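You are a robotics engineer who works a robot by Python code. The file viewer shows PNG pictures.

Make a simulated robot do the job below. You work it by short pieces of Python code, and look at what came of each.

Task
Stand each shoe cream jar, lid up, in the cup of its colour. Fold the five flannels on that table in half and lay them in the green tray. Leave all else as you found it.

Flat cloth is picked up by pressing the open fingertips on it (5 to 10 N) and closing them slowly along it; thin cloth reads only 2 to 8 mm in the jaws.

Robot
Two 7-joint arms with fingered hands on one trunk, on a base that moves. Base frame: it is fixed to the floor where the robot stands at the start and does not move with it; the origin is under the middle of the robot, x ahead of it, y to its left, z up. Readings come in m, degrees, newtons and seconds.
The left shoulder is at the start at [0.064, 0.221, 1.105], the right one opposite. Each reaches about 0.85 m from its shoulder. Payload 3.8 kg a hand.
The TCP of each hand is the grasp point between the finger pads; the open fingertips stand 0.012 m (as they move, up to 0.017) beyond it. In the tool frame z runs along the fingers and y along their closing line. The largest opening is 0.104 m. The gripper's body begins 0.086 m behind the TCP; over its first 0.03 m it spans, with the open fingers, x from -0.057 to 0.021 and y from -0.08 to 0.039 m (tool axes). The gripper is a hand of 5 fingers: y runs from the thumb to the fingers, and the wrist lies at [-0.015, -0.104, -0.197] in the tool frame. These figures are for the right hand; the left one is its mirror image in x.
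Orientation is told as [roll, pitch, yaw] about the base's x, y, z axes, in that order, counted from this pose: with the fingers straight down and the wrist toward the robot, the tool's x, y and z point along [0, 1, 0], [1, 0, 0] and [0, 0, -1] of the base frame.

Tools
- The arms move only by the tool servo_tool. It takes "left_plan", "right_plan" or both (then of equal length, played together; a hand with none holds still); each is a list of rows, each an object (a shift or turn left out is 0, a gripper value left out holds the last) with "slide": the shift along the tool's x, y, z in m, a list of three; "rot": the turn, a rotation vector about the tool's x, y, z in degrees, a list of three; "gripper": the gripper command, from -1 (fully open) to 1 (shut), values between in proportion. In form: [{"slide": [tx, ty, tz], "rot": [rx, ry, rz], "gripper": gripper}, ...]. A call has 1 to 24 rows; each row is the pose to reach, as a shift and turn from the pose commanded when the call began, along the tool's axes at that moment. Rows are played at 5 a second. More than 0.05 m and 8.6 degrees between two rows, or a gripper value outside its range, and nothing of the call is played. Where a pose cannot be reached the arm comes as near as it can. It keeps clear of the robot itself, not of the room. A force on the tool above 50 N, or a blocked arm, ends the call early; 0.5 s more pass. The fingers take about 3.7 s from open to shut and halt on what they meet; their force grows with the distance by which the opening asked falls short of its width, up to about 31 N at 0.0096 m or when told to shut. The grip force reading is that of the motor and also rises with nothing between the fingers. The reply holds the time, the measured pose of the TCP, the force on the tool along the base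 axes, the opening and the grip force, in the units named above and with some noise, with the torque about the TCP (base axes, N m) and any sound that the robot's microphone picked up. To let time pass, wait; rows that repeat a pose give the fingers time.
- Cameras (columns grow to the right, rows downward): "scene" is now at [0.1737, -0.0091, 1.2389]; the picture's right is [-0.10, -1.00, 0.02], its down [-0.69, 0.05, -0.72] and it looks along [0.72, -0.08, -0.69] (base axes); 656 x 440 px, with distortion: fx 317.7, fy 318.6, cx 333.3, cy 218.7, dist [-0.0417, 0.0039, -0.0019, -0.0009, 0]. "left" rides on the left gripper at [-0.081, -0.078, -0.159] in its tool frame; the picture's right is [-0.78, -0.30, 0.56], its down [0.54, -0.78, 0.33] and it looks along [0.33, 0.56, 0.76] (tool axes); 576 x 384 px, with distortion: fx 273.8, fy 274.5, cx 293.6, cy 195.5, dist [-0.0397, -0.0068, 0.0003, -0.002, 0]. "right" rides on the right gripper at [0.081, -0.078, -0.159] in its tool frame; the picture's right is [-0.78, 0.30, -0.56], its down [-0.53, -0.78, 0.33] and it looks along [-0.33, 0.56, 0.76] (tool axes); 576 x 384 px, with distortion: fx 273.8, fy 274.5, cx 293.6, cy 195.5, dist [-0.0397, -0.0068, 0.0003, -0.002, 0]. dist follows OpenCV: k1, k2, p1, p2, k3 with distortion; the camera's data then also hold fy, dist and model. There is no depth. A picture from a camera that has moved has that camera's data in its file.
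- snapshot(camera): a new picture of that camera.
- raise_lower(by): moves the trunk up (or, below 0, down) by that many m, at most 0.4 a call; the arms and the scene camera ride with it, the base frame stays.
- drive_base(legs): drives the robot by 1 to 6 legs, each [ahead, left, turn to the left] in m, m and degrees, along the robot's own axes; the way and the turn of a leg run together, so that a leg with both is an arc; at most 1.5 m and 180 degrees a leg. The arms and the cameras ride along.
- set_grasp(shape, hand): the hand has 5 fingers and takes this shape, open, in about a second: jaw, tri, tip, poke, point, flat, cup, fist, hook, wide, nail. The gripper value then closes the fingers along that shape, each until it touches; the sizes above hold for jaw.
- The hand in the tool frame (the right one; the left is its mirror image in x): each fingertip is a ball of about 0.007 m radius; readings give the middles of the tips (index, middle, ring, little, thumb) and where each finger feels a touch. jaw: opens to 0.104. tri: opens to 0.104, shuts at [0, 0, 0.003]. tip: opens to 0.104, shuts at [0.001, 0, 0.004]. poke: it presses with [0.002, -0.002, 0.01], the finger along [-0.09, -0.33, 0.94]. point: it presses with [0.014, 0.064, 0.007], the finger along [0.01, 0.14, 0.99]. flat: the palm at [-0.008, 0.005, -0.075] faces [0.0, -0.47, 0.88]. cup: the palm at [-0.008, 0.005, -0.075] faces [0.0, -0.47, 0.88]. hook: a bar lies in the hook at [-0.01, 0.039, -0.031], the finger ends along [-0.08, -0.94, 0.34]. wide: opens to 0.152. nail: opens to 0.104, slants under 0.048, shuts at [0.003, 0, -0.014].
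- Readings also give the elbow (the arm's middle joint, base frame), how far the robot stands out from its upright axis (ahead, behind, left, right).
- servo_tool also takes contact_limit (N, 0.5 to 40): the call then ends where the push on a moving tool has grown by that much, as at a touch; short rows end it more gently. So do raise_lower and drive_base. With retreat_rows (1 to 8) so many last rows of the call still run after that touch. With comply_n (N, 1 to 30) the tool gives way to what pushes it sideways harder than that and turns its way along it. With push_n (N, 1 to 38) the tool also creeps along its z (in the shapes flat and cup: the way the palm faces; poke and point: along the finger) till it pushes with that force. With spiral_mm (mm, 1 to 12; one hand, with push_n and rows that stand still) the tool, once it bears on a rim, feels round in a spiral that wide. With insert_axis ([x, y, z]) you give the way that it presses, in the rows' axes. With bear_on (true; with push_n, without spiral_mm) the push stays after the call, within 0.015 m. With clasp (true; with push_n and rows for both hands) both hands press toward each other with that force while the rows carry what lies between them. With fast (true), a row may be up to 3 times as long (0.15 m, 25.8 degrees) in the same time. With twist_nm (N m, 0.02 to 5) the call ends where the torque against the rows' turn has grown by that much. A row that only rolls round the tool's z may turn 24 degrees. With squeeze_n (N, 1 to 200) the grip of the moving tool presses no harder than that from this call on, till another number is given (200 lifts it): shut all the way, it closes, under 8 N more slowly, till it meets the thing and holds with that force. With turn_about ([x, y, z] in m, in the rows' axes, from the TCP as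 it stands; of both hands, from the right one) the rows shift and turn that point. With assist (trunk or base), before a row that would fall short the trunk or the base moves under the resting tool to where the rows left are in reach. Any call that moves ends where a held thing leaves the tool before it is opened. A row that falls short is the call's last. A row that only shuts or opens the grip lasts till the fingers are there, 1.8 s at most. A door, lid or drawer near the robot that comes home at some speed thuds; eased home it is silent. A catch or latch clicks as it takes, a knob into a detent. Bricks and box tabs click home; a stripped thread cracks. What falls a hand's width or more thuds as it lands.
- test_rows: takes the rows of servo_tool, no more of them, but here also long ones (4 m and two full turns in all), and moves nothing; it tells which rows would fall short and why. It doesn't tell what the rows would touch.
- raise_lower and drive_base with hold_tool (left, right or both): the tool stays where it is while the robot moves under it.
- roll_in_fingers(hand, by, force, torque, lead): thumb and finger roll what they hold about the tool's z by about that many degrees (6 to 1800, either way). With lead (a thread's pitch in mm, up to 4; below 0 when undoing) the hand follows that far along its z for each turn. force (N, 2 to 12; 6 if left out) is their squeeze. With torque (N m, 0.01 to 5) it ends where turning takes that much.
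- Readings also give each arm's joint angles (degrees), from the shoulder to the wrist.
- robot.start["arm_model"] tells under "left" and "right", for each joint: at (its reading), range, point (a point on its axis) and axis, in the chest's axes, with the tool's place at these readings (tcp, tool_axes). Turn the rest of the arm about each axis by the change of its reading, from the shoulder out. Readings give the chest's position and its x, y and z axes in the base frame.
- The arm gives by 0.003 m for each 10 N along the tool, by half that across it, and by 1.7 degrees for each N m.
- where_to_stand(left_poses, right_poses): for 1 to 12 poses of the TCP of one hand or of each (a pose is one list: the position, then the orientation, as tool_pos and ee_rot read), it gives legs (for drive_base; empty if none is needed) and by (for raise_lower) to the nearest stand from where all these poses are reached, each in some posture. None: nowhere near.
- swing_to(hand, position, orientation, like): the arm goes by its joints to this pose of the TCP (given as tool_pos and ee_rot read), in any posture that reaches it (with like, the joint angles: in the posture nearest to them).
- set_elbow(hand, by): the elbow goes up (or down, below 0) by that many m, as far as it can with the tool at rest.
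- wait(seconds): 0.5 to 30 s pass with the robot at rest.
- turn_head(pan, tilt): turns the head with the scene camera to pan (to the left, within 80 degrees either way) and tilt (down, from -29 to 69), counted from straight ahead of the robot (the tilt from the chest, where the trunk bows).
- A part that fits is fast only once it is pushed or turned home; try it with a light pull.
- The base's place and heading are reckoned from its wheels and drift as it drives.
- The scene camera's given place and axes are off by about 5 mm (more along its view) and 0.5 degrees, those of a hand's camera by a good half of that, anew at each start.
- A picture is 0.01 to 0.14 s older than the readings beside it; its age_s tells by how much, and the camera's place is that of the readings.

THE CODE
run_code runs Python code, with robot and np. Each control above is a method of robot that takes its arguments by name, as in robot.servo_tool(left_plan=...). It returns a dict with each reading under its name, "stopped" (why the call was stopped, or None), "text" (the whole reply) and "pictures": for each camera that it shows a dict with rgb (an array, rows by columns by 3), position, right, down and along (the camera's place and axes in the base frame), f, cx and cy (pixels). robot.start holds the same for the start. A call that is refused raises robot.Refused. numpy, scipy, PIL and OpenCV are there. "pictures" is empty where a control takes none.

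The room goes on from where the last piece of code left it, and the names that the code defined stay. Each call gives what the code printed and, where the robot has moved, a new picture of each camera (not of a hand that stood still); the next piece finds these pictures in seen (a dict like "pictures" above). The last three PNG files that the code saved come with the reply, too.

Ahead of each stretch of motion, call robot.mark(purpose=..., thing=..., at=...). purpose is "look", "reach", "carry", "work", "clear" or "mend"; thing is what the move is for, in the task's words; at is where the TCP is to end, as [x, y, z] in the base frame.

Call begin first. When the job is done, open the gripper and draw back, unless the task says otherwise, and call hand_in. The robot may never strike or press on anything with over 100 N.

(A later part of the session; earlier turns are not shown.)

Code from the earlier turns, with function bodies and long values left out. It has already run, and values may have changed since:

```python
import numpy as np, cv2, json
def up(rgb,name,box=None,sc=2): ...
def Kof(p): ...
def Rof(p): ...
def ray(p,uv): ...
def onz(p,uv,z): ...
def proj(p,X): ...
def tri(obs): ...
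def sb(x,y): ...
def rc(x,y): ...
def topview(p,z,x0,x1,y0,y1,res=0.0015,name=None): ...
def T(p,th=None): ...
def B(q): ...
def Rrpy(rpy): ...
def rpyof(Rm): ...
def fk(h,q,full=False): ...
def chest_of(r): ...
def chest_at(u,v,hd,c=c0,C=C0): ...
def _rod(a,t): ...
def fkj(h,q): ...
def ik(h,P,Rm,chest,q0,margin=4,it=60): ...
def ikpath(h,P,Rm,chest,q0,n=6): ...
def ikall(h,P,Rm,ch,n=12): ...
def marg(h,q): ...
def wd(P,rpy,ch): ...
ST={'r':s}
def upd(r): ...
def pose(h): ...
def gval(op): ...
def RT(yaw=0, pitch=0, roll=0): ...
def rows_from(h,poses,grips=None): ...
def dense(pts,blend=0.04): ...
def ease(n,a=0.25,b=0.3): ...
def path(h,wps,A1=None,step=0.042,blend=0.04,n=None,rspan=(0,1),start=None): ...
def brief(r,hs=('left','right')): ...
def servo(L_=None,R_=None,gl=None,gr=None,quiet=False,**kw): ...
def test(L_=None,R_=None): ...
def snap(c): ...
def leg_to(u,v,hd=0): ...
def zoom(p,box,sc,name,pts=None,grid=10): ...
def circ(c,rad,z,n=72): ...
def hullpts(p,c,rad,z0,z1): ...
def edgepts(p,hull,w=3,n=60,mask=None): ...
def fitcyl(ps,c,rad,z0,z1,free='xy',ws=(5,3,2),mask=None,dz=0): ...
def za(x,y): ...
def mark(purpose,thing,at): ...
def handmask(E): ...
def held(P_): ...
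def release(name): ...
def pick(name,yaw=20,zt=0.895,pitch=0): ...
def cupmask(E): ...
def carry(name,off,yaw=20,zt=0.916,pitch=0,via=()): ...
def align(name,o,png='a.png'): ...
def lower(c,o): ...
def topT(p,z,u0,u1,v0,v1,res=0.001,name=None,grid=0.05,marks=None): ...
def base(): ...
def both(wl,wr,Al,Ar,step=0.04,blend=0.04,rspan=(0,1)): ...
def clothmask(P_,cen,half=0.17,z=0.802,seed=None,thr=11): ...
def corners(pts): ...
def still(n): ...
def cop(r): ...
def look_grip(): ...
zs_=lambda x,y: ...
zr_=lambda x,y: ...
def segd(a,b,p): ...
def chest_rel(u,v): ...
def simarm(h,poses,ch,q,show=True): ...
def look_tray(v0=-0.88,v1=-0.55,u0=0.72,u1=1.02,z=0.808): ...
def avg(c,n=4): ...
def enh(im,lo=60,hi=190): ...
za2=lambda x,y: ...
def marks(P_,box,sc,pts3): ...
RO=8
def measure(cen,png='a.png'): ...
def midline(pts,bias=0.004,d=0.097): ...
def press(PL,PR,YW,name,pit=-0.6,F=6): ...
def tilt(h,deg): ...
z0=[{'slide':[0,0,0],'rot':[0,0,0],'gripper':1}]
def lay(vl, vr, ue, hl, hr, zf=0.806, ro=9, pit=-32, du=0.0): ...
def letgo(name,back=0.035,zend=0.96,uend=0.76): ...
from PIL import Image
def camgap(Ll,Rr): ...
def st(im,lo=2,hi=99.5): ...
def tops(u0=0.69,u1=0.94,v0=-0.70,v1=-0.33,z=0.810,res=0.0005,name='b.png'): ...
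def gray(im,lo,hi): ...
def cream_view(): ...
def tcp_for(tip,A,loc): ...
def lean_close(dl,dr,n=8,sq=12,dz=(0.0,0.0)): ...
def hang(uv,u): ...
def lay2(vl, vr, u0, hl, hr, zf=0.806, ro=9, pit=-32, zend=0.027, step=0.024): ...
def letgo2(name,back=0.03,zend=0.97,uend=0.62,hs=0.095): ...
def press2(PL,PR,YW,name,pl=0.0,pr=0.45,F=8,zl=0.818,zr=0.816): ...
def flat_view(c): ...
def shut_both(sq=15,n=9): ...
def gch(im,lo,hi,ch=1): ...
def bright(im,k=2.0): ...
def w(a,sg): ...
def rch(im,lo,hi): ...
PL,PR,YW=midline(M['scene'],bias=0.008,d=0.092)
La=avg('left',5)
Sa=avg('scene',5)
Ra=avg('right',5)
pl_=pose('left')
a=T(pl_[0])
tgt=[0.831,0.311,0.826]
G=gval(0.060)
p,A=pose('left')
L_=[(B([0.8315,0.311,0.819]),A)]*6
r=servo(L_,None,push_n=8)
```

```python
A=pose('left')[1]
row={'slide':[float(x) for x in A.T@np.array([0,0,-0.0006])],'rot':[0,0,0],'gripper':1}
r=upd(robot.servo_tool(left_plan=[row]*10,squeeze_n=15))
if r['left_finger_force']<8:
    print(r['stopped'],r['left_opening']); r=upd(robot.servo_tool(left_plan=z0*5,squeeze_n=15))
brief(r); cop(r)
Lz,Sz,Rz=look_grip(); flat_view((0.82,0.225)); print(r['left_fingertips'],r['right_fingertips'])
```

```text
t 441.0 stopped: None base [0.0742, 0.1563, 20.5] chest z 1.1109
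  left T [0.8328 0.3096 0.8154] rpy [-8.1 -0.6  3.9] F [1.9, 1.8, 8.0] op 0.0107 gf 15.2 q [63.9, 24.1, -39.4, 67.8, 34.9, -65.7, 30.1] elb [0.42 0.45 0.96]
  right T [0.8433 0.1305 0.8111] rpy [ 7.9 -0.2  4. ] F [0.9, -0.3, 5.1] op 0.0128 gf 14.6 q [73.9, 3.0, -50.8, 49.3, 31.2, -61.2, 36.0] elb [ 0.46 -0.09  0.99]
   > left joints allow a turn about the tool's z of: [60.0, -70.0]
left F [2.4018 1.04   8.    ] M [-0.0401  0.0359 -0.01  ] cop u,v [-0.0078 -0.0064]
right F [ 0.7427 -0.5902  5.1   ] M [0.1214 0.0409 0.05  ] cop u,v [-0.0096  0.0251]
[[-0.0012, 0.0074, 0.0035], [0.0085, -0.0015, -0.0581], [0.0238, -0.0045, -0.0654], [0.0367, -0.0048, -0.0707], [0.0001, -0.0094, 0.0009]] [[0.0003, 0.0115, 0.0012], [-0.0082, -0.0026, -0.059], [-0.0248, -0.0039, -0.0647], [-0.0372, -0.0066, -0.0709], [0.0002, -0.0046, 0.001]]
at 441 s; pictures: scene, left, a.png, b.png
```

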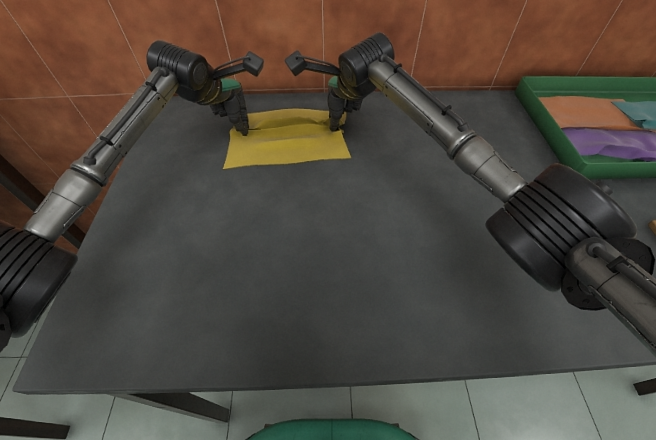

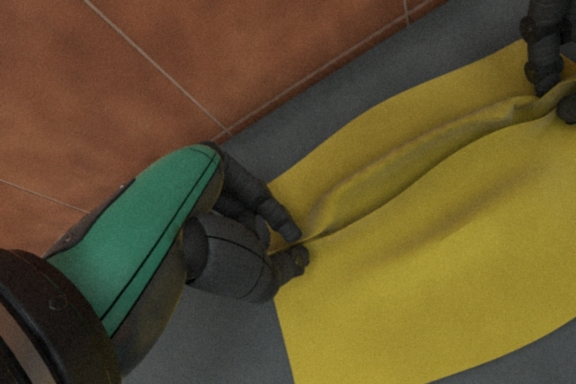

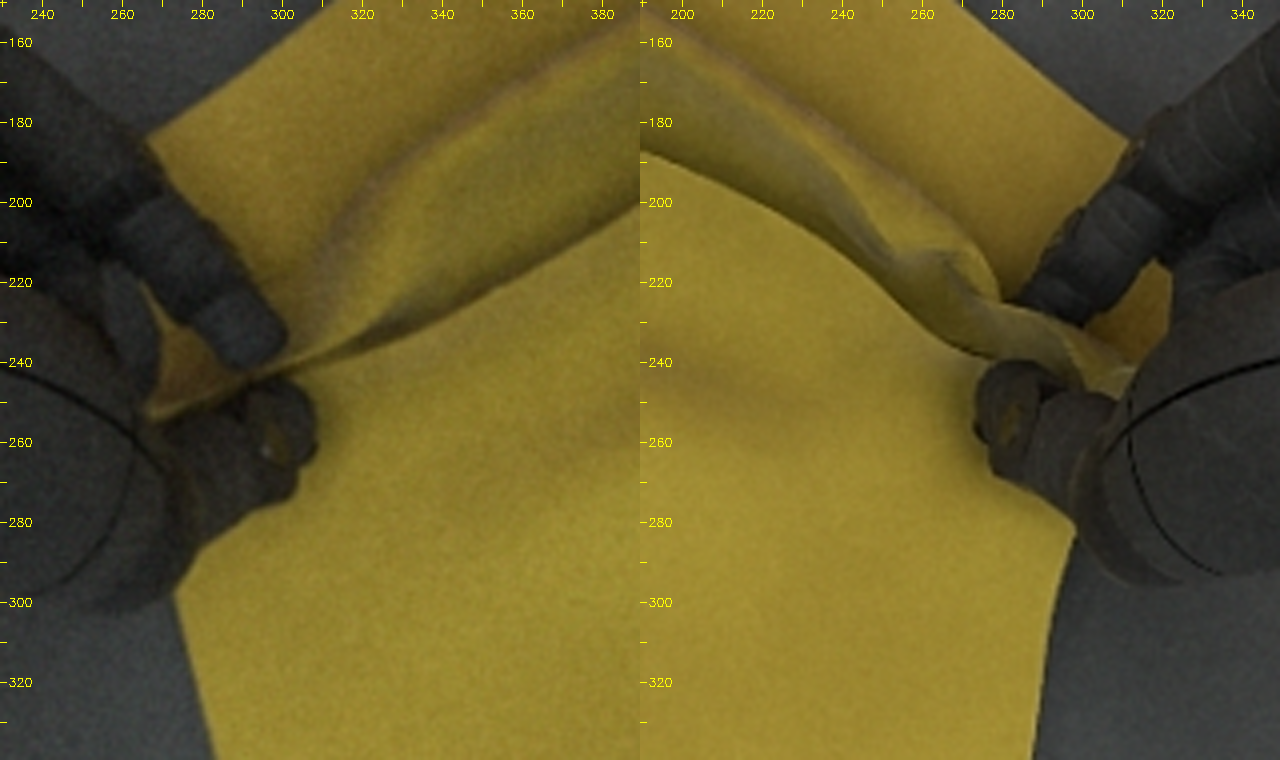

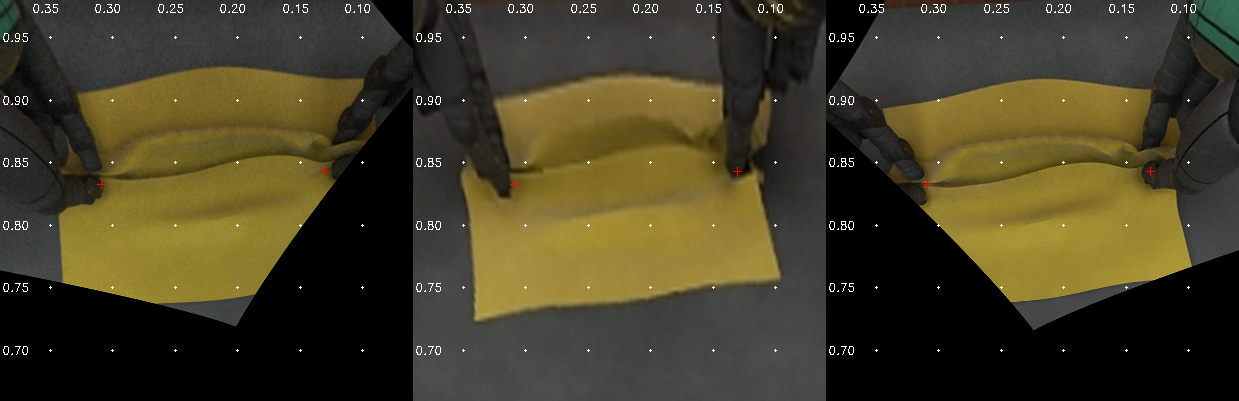

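```python
pl_,pr_=pose('left'),pose('right'); a,b=T(pl_[0]),T(pr_[0])
mark("work","yellow flannel",B([b[0],b[1],0.965]))
zs=[0.004,0.010,0.018,0.028,0.040]
r=servo([(pl_[0]+[0,0,z],pl_[1]) for z in zs],[(pr_[0]+[0,0,z+0.004*i/4],pr_[1]) for i,z in enumerate(zs)])
Lz,Sz,Rz=look_grip()
```

```text
t 442.4 stopped: None base [0.0742, 0.1563, 20.5] chest z 1.1108
  left T [0.8318 0.3105 0.8494] rpy [-8.  -0.1  4. ] F [0.7, -0.3, -0.6] op 0.007 gf 15.2 q [66.4, 24.6, -38.4, 69.9, 35.9, -70.6, 30.1] elb [0.42 0.45 0.97]
  right T [0.8427 0.1302 0.8517] rpy [7.8 0.  3.9] F [0.0, -0.1, 0.1] op 0.0125 gf 14.9 q [76.4, 3.7, -49.3, 52.6, 32.0, -66.7, 36.0] elb [ 0.46 -0.09  1.  ]
   > left joints allow a turn about the tool's z of: [60.0, -70.0]
   > right joints allow a turn about the tool's z of: [40.0, -50.0]
at 443 s; pictures: scene, right, left, a.png
```

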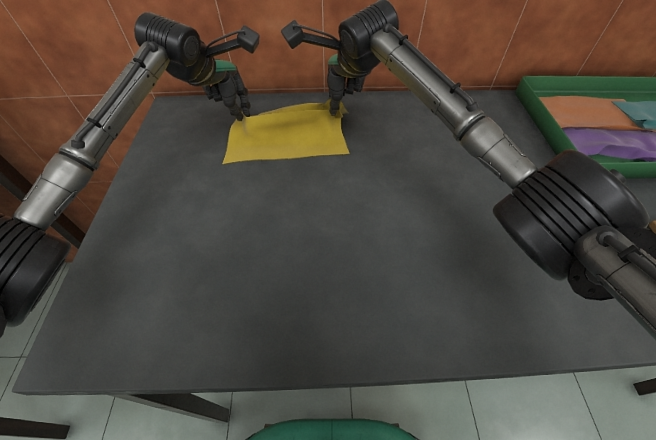

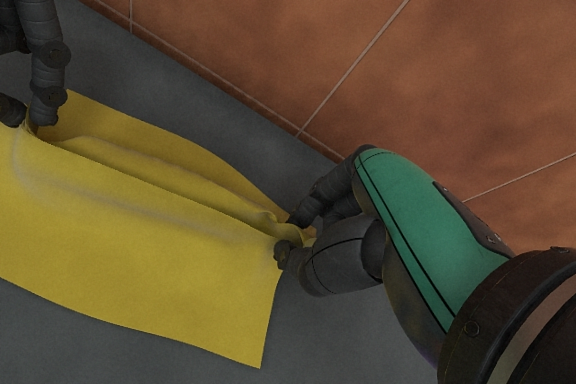

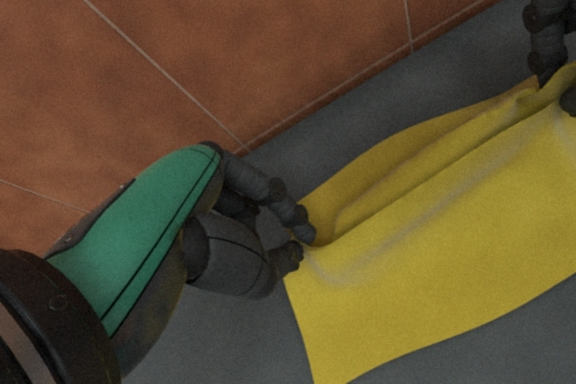

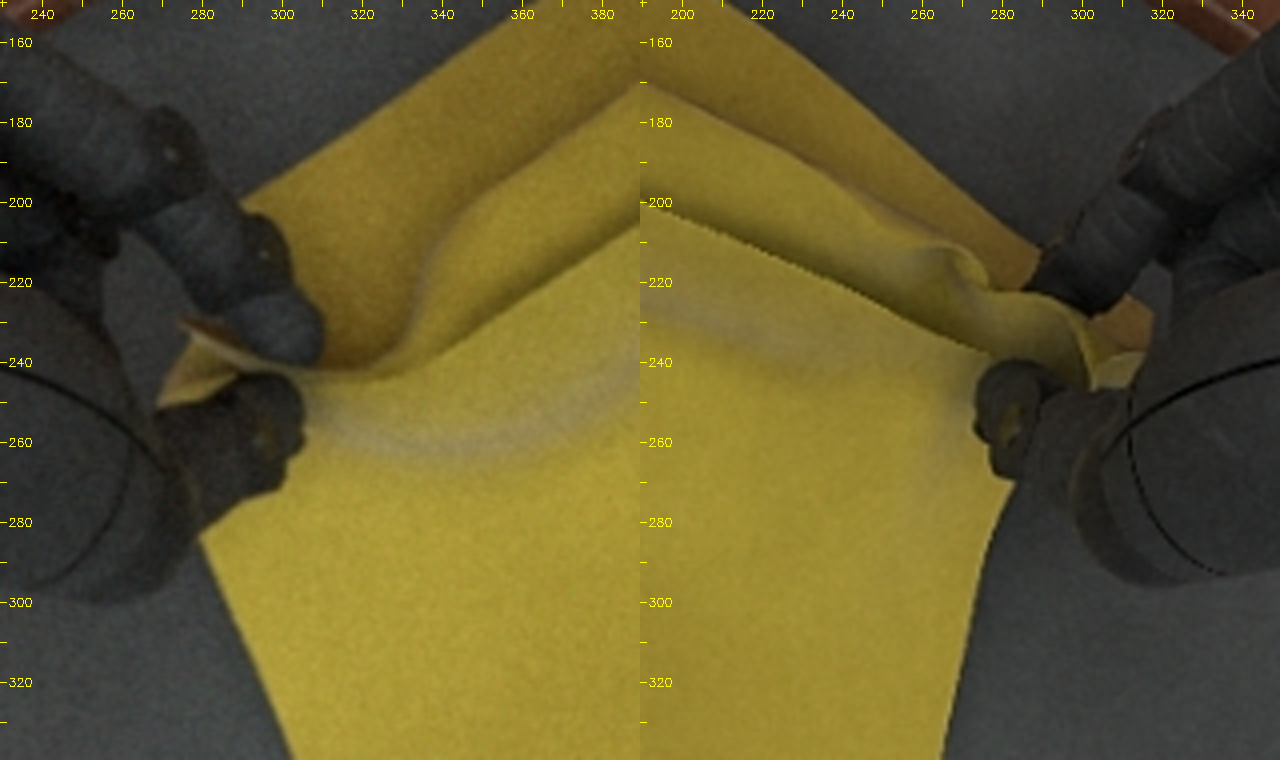

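```python
Ll,Rr=both([B([0.832,0.311,0.90]),B([0.825,0.314,0.962])],[B([0.840,0.130,0.90]),B([0.825,0.129,0.962])],RT(0,-6,-RO),RT(0,-6,RO),step=0.022,rspan=(0.3,1))
print(len(Ll),robot.test_rows(left_plan=rows_from('left',Ll),right_plan=rows_from('right',Rr))['text'][:200], camgap(Ll,Rr)[:,0].min())
r=servo(Ll,Rr)
Lz,Sz,Rz=look_grip()
zoom(Sz,(190,0,400,170),5,'b.png');
```

```text
7 every row is in reach
left fingertips at the last pose, as now bent (base frame): [[0.674, 0.576, 0.959], [0.655, 0.59, 1.018], [0.645, 0.606, 1.023], [0.641, 0.617, 1.026], [0.662, 0.584, 0.961]]
rig 0.06384219712038659
t 445.5 stopped: None base [0.0742, 0.1563, 20.5] chest z 1.111
  left T [0.8252 0.3128 0.9621] rpy [-8.3 -6.1  0.2] F [2.3, -3.1, -0.7] op 0.0006 gf 14.7 q [71.9, 27.5, -34.2, 78.8, 39.3, -77.9, 27.3] elb [0.43 0.47 1.  ]
  right T [0.8255 0.1302 0.962 ] rpy [ 8.  -6.3  0.1] F [-1.3, 2.7, 0.1] op 0.0125 gf 14.8 q [80.4, 8.2, -48.4, 69.4, 29.1, -78.6, 45.0] elb [ 0.47 -0.11  1.02]
   > left joints allow a turn about the tool's z of: [70.0, -90.0]
   > right joints allow a turn about the tool's z of: [60.0, -80.0]
at 446 s; pictures: scene, right, left, a.png, b.png
```

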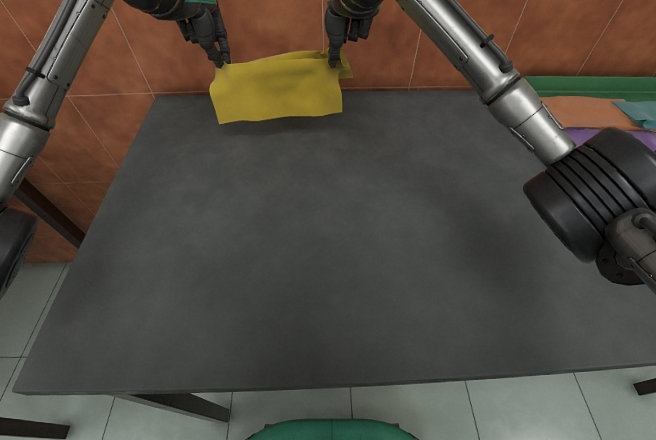

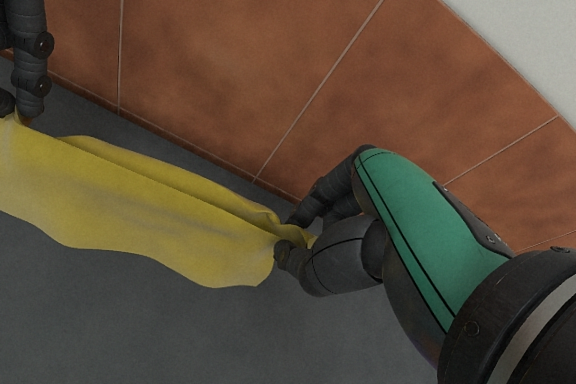

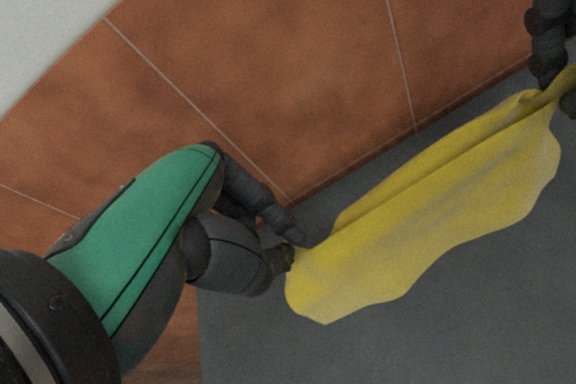

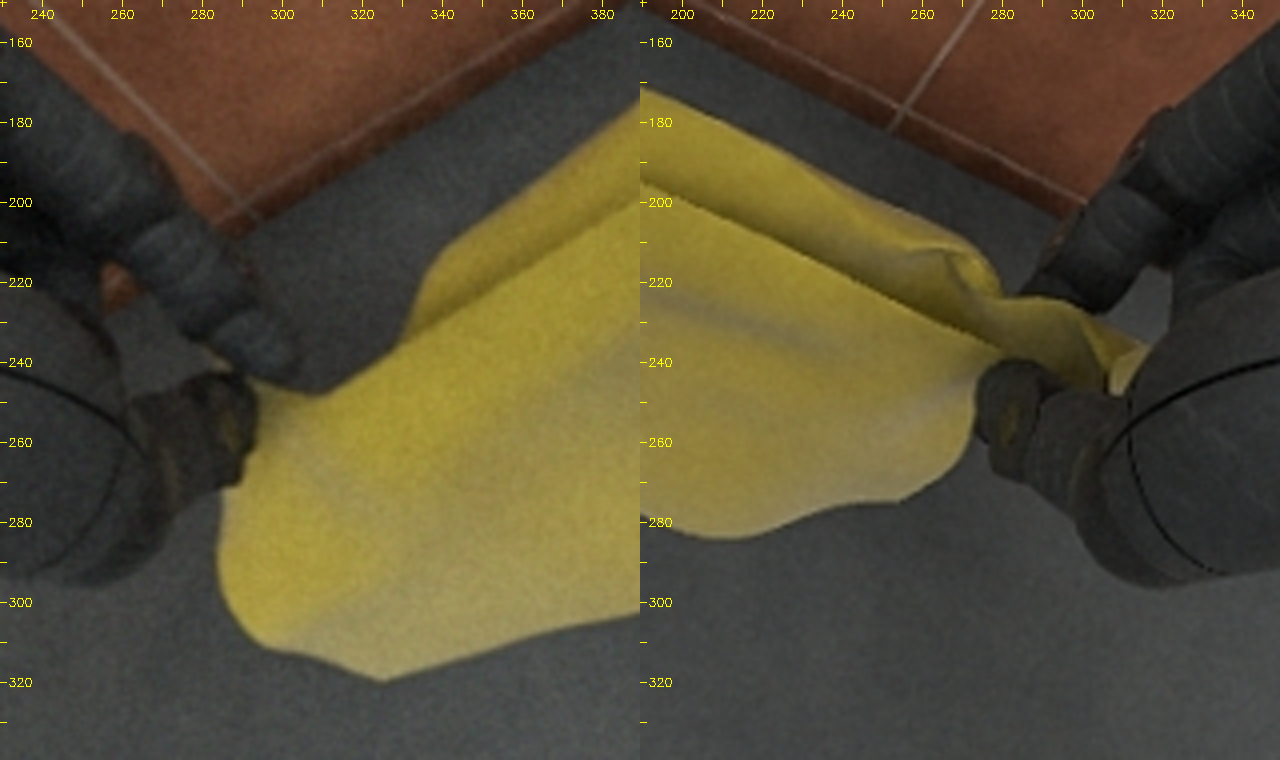

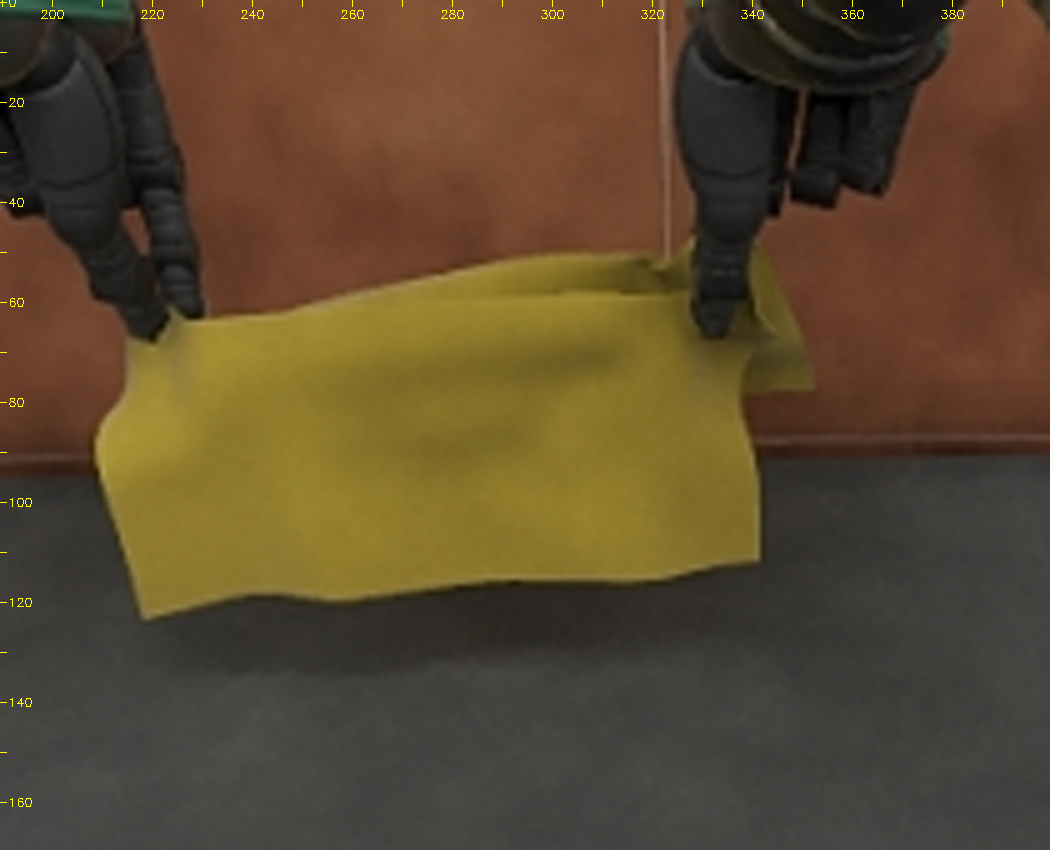

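```python
La=avg('left',5); Sa=avg('scene',5); Ra=avg('right',5)
print(cop(ST['r']), ST['r']['left_fingertips'],ST['r']['right_fingertips'])
Image.fromarray(st(zoom(La,(260,50,576,340),4,None))).save('a.png')
Image.fromarray(st(zoom(Ra,(0,80,330,310),4,None))).save('b.png')
Image.fromarray(st(zoom(Sa,(200,35,365,135),8,None))).save('c.png')
for uv in [(218,123.5),(341.5,111.5),(352.5,77),(280,116),(340,47)]: print(uv,hang(uv,0.82),hang(uv,0.84))
```

```text
left F [ 1.0985 -3.7004 -0.7   ] M [-0.0342  0.0231  0.02  ] cop u,v [ 0.0503 -0.0094]
right F [-0.2961  2.982   0.1   ] M [0.0804 0.0452 0.05  ] cop u,v [-0.4195  0.4755]
None [[-0.0032, 0.0052, 0.0043], [0.0085, -0.0015, -0.0581], [0.0238, -0.0045, -0.0654], [0.0367, -0.0048, -0.0707], [0.0085, -0.0034, -0.0001]] [[0.0003, 0.0115, 0.0012], [-0.0082, -0.0026, -0.059], [-0.0248, -0.0039, -0.0647], [-0.0372, -0.0066, -0.0709], [0.0017, -0.0046, 0.0011]]
(218, 123.5) [0.82  0.363 0.833] [0.84  0.372 0.818]
(341.5, 111.5) [0.82  0.115 0.862] [0.84  0.115 0.848]
(352.5, 77) [0.82  0.097 0.932] [0.84  0.096 0.921]
(280, 116) [0.82  0.235 0.851] [0.84  0.239 0.837]
(340, 47) [0.82  0.12  0.983] [0.84  0.12  0.974]
at 447 s; pictures: a.png, b.png, c.png
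```

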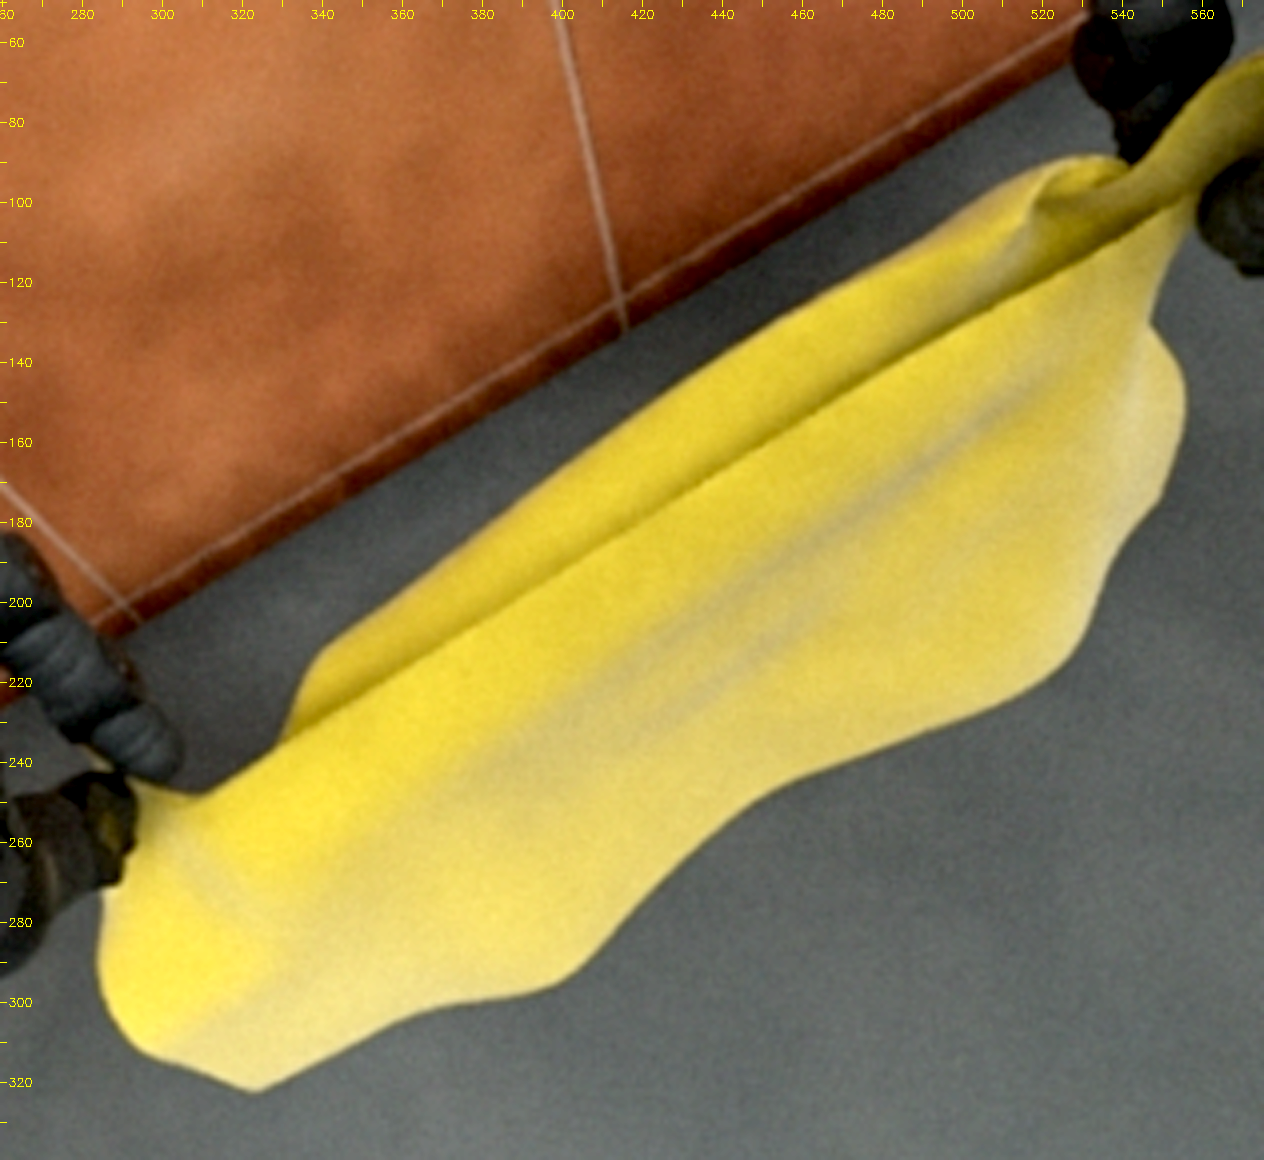

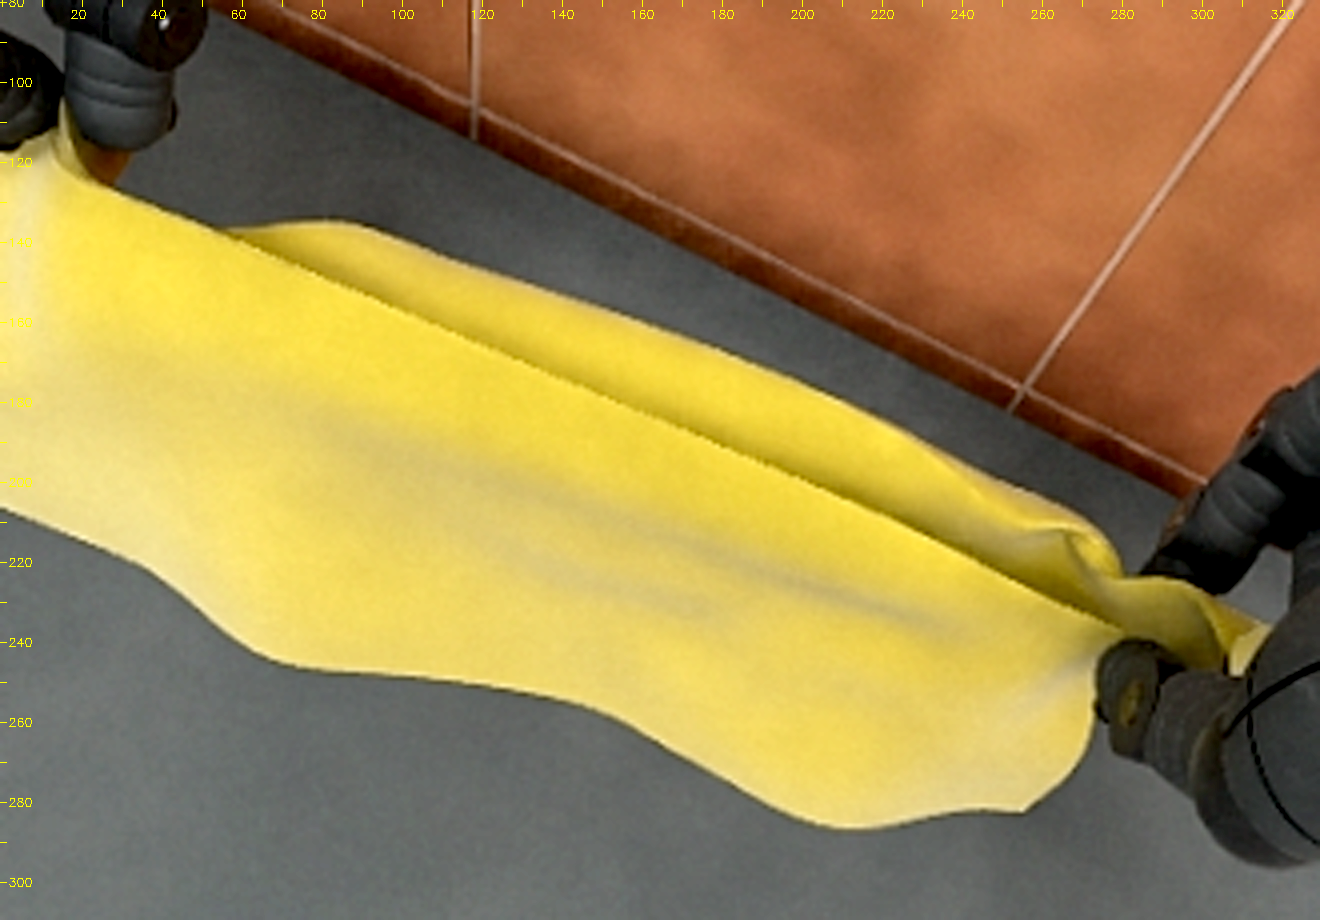

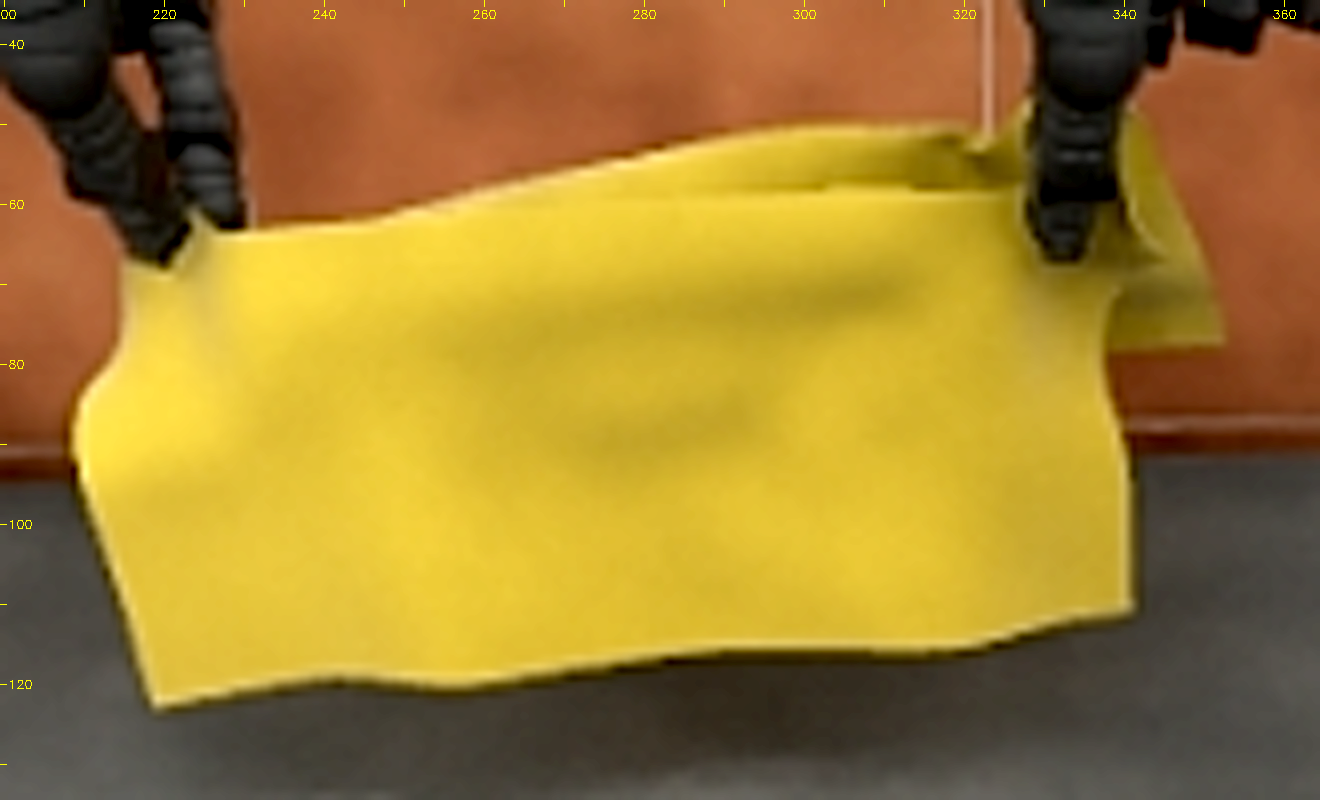

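```python
vm=0.2215; hs=0.0885
mark("carry","yellow flannel",B([0.762,-0.495+0.1-hs,1.012]))
Ll,Rr=both([B([0.815,vm+hs,0.985]),B([0.748,vm+hs,1.012])],[B([0.815,vm-hs,0.985]),B([0.748,vm-hs,1.012])],RT(0,-14,-8.5),RT(0,-14,8.5),step=0.022,blend=0.02)
tx=robot.test_rows(left_plan=rows_from('left',Ll),right_plan=rows_from('right',Rr))['text']; print(len(Ll),tx[:30],camgap(Ll,Rr)[:,0].min(), base())
print(leg_to(0.137,-0.495))
```

```text
6 every row is in reach
left fin 0.06272780096826594 [0.1233 0.1214 0.4611]
[0.011254134915438814, -0.6164643649498145, -0.4611109177872805]
at 447 s; pictures: scene
```

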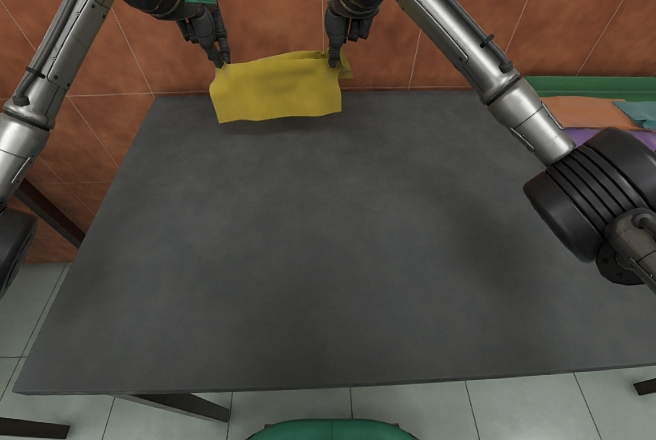

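```python
vm=0.1335; hs=0.0885
mark("carry","yellow flannel",B([0.762,-0.483-hs,1.012]))
Ll,Rr=both([B([0.812,0.2165+hs,0.98]),B([0.748,vm+hs,1.012])],[B([0.812,0.2165-hs,0.98]),B([0.748,vm-hs,1.012])],RT(0,-14,-8.5),RT(0,-14,8.5),step=0.028,blend=0.02)
tx=robot.test_rows(left_plan=rows_from('left',Ll),right_plan=rows_from('right',Rr))['text']; print(len(Ll),tx[:30],camgap(Ll,Rr)[:,0].min())
if tx.startswith('every'):
    r=servo(Ll,Rr)
    if r['stopped'] is None:
        r=upd(robot.drive_base(legs=[leg_to(0.137,-0.495)])); brief(r); print(base(), r['left_fingertips'])
Lz,Sz,Rz=look_grip()
```

```text
7 every row is in reach
left fin 0.06322804374781403
t 449.6 stopped: None base [0.0742, 0.1563, 20.5] chest z 1.1115
  left T [0.7474 0.2232 1.0116] rpy [ -8.2 -13.8  -0.1] F [1.0, -0.3, -0.2] op 0.0006 gf 14.4 q [68.6, 27.2, -37.6, 104.3, 31.0, -87.6, 44.2] elb [0.42 0.46 0.98]
  right T [0.7478 0.0445 1.0121] rpy [  8.3 -13.7  -0.3] F [-0.3, 0.3, 0.3] op 0.0125 gf 15.3 q [70.8, 27.7, -41.0, 104.4, 30.8, -88.2, 48.3] elb [ 0.43 -0.21  0.99]
   > left joints allow a turn about the tool's z of: [140.0, -50.0]
   > right joints allow a turn about the tool's z of: [140.0, -150.0]
t 453.5 stopped: None base [0.3014, -0.4215, 20.3] chest z 1.1115
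  left T [ 0.7628 -0.4035  1.0114] rpy [ -8.3 -13.8  -0.5] F [1.0, -0.5, -0.6] op 0.0006 gf 15.1 q [68.6, 27.2, -37.6, 104.3, 31.0, -87.7, 44.2] elb [ 0.44 -0.16  0.98]
  right T [ 0.7615 -0.5825  1.0119] rpy [  8.2 -13.7  -0.7] F [-0.3, 0.1, 0.3] op 0.0125 gf 15.0 q [70.8, 27.7, -41.0, 104.4, 30.8, -88.2, 48.3] elb [ 0.45 -0.84  0.99]
[ 0.1387 -0.4993  0.2611] [[-0.0027, 0.0043, 0.0044], [0.0085, -0.0015, -0.0581], [0.0238, -0.0045, -0.0654], [0.0367, -0.0048, -0.0707], [0.0085, -0.0034, -0.0001]]
at 454 s; pictures: scene, right, left, a.png
```

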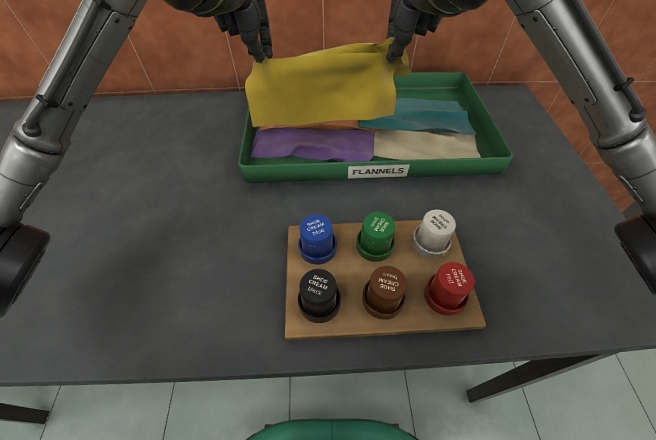

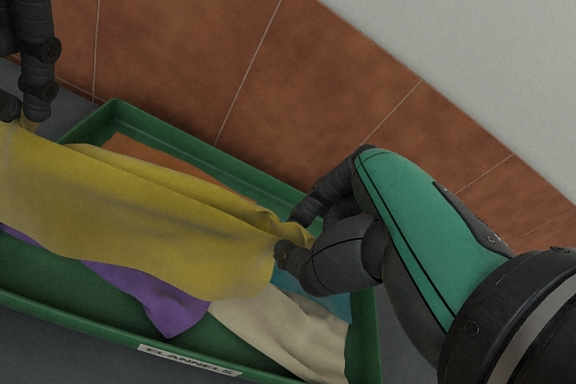

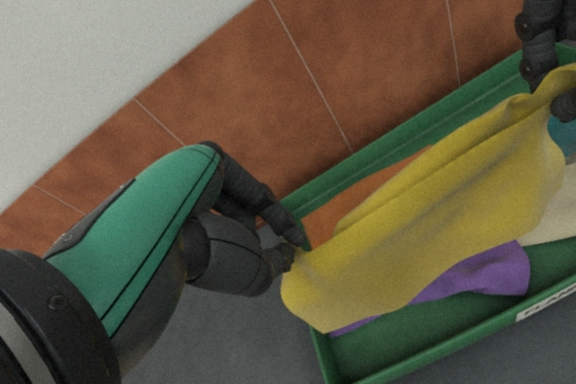

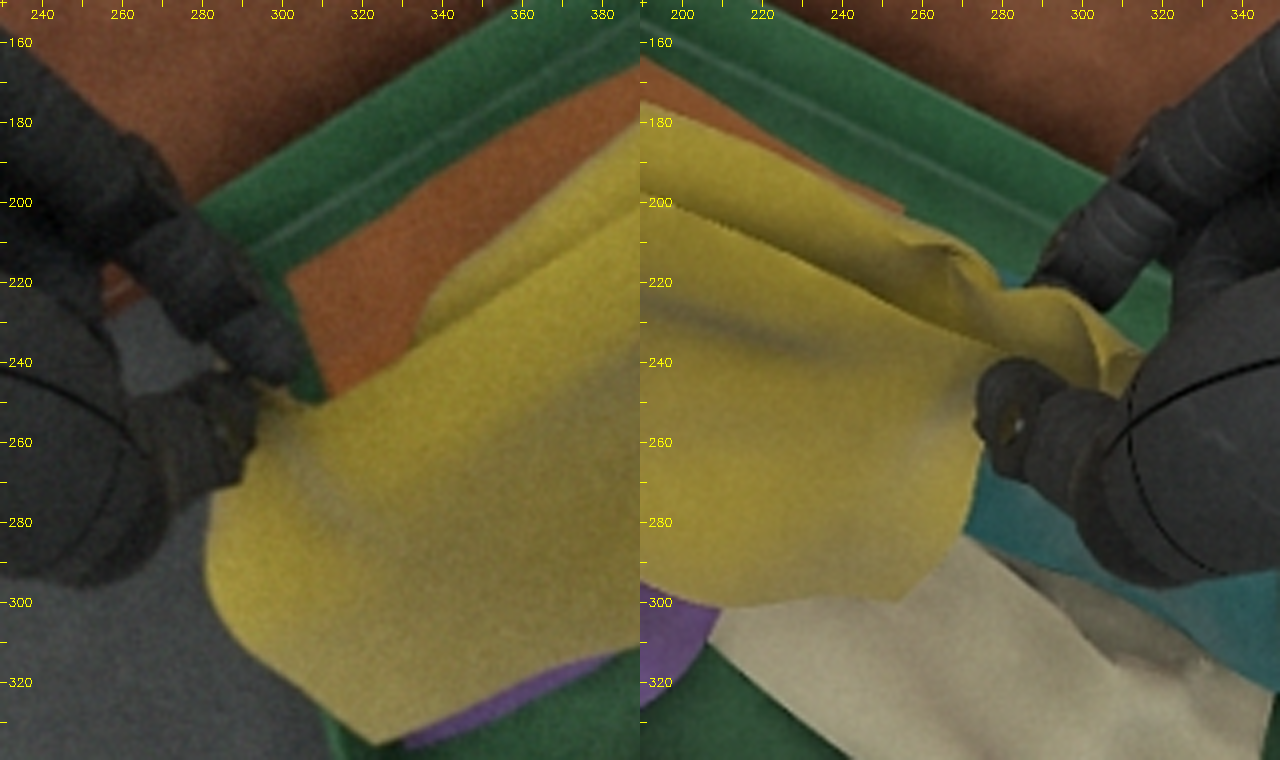

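```python
X,e=tri([(Rz,np.array([117,132])),(Lz,np.array([301,217.5]))]); print('orange FL',T(X),e)
print('on z',T(onz(Rz,np.array([117,132]),0.81)),T(onz(Lz,np.array([301,217.5]),0.81)),'orange FR',T(onz(Rz,np.array([255.5,201]),0.81)))
print('rim FL',T(onz(Rz,np.array([112,99]),0.84)),'rim NL',T(onz(Sz,np.array([239,165]),0.84)),'rim NR',T(onz(Sz,np.array([512,156]),0.84)),'rim FR',T(onz(Sz,np.array([465,72]),0.84)))
for uv in [(253,127),(394,113),(410,73),(320,121)]: print(uv,hang(uv,0.755),hang(uv,0.775))
Image.fromarray(np.vstack([topT(P_,0.81,0.68,1.03,-0.86,-0.28,res=0.001,marks=[]) for P_ in (Lz,Sz,Rz)])).save('b.png')
zoom(Sz,(230,20,430,150),6,'c.png');
```

```text
orange FL [ 0.946  -0.3567  0.8373] [array([ 0.8, -2. ]), array([1.1, 1.5])]
on z [ 0.9669 -0.3439  0.81  ] [ 0.9763 -0.3467  0.81  ] orange FR [ 0.9763 -0.5846  0.81  ]
rim FL [ 0.9946 -0.3149  0.84  ] rim NL [ 0.7105 -0.3335  0.84  ] rim NR [ 0.7368 -0.8226  0.84  ] rim FR [ 1.03   -0.8106  0.84  ]
(253, 127) [ 0.755 -0.36   0.886] [ 0.775 -0.354  0.871]
(394, 113) [ 0.755 -0.598  0.915] [ 0.775 -0.602  0.901]
(410, 73) [ 0.755 -0.611  0.983] [ 0.775 -0.616  0.973]
(320, 121) [ 0.755 -0.476  0.898] [ 0.775 -0.475  0.884]
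at 454 s; pictures: b.png, c.png
```

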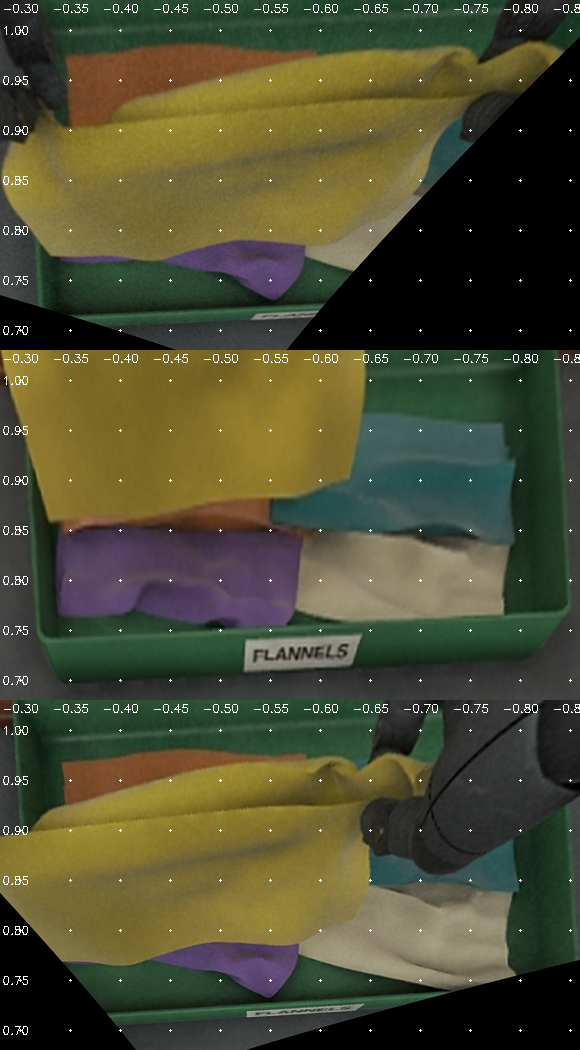

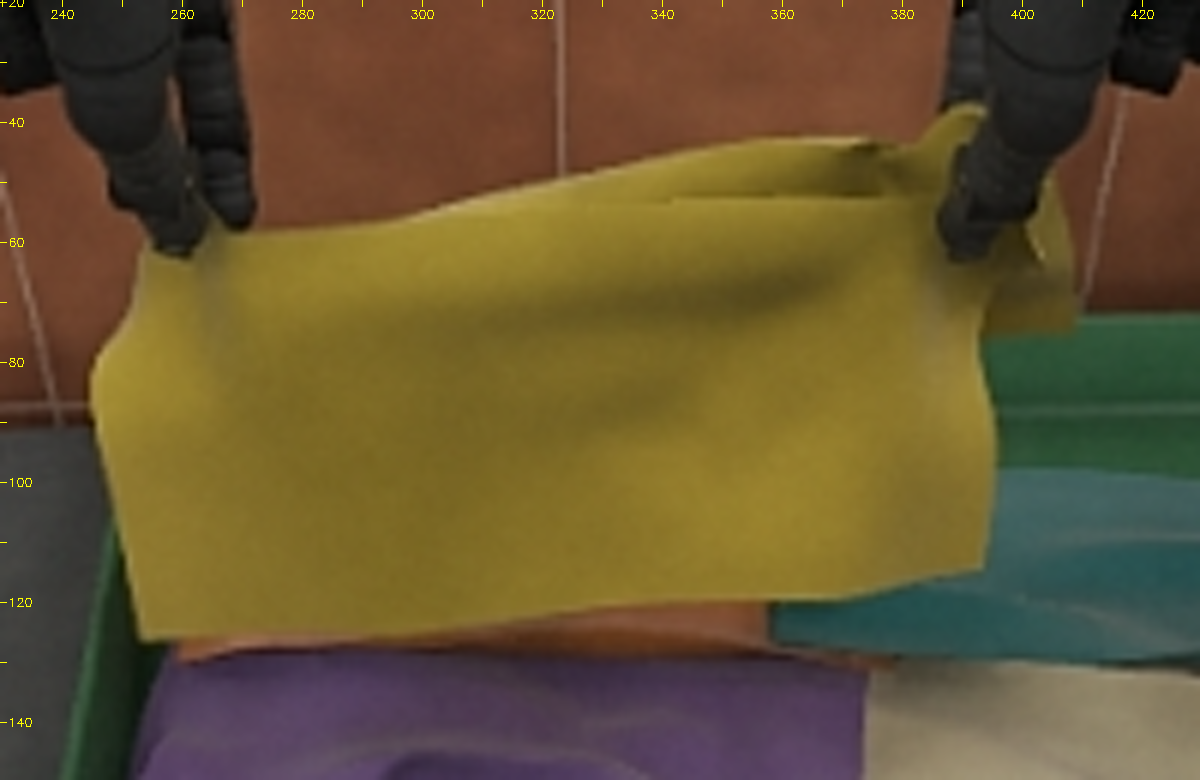

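```python
mark("carry","yellow flannel",B([0.87,-0.571,0.842]))
r=lay2(-0.392,-0.571,0.958,(0.122,0.110),(0.100,0.085),zf=0.812,zend=0.028)
Lz,Sz,Rz=look_grip(); tops(0.78,1.02,-0.66,-0.30,z=0.815,res=0.0006)
```

```text
20 rows [ 0.8506 -0.392   0.84  ] [ 0.8726 -0.571   0.84  ]
t 458.8 stopped: None base [0.3015, -0.4217, 20.3] chest z 1.1116
  left T [ 0.8506 -0.393   0.8405] rpy [ -8.9 -32.1  -0. ] F [1.7, -1.6, 0.6] op 0.0006 gf 15.5 q [47.8, 24.2, -39.7, 87.6, 1.0, -42.8, 49.7] elb [ 0.38 -0.18  0.9 ]
  right T [ 0.8729 -0.5713  0.84  ] rpy [  8.9 -32.2   0.1] F [-0.9, 1.0, 0.3] op 0.011 gf 15.1 q [54.6, 20.5, -46.6, 79.7, -1.8, -42.3, 56.1] elb [ 0.41 -0.8   0.92]
   > left joints allow a turn about the tool's z of: [40.0, -140.0]
   > right joints allow a turn about the tool's z of: [110.0, -40.0]
at 459 s; pictures: scene, right, left, a.png, b.png
```

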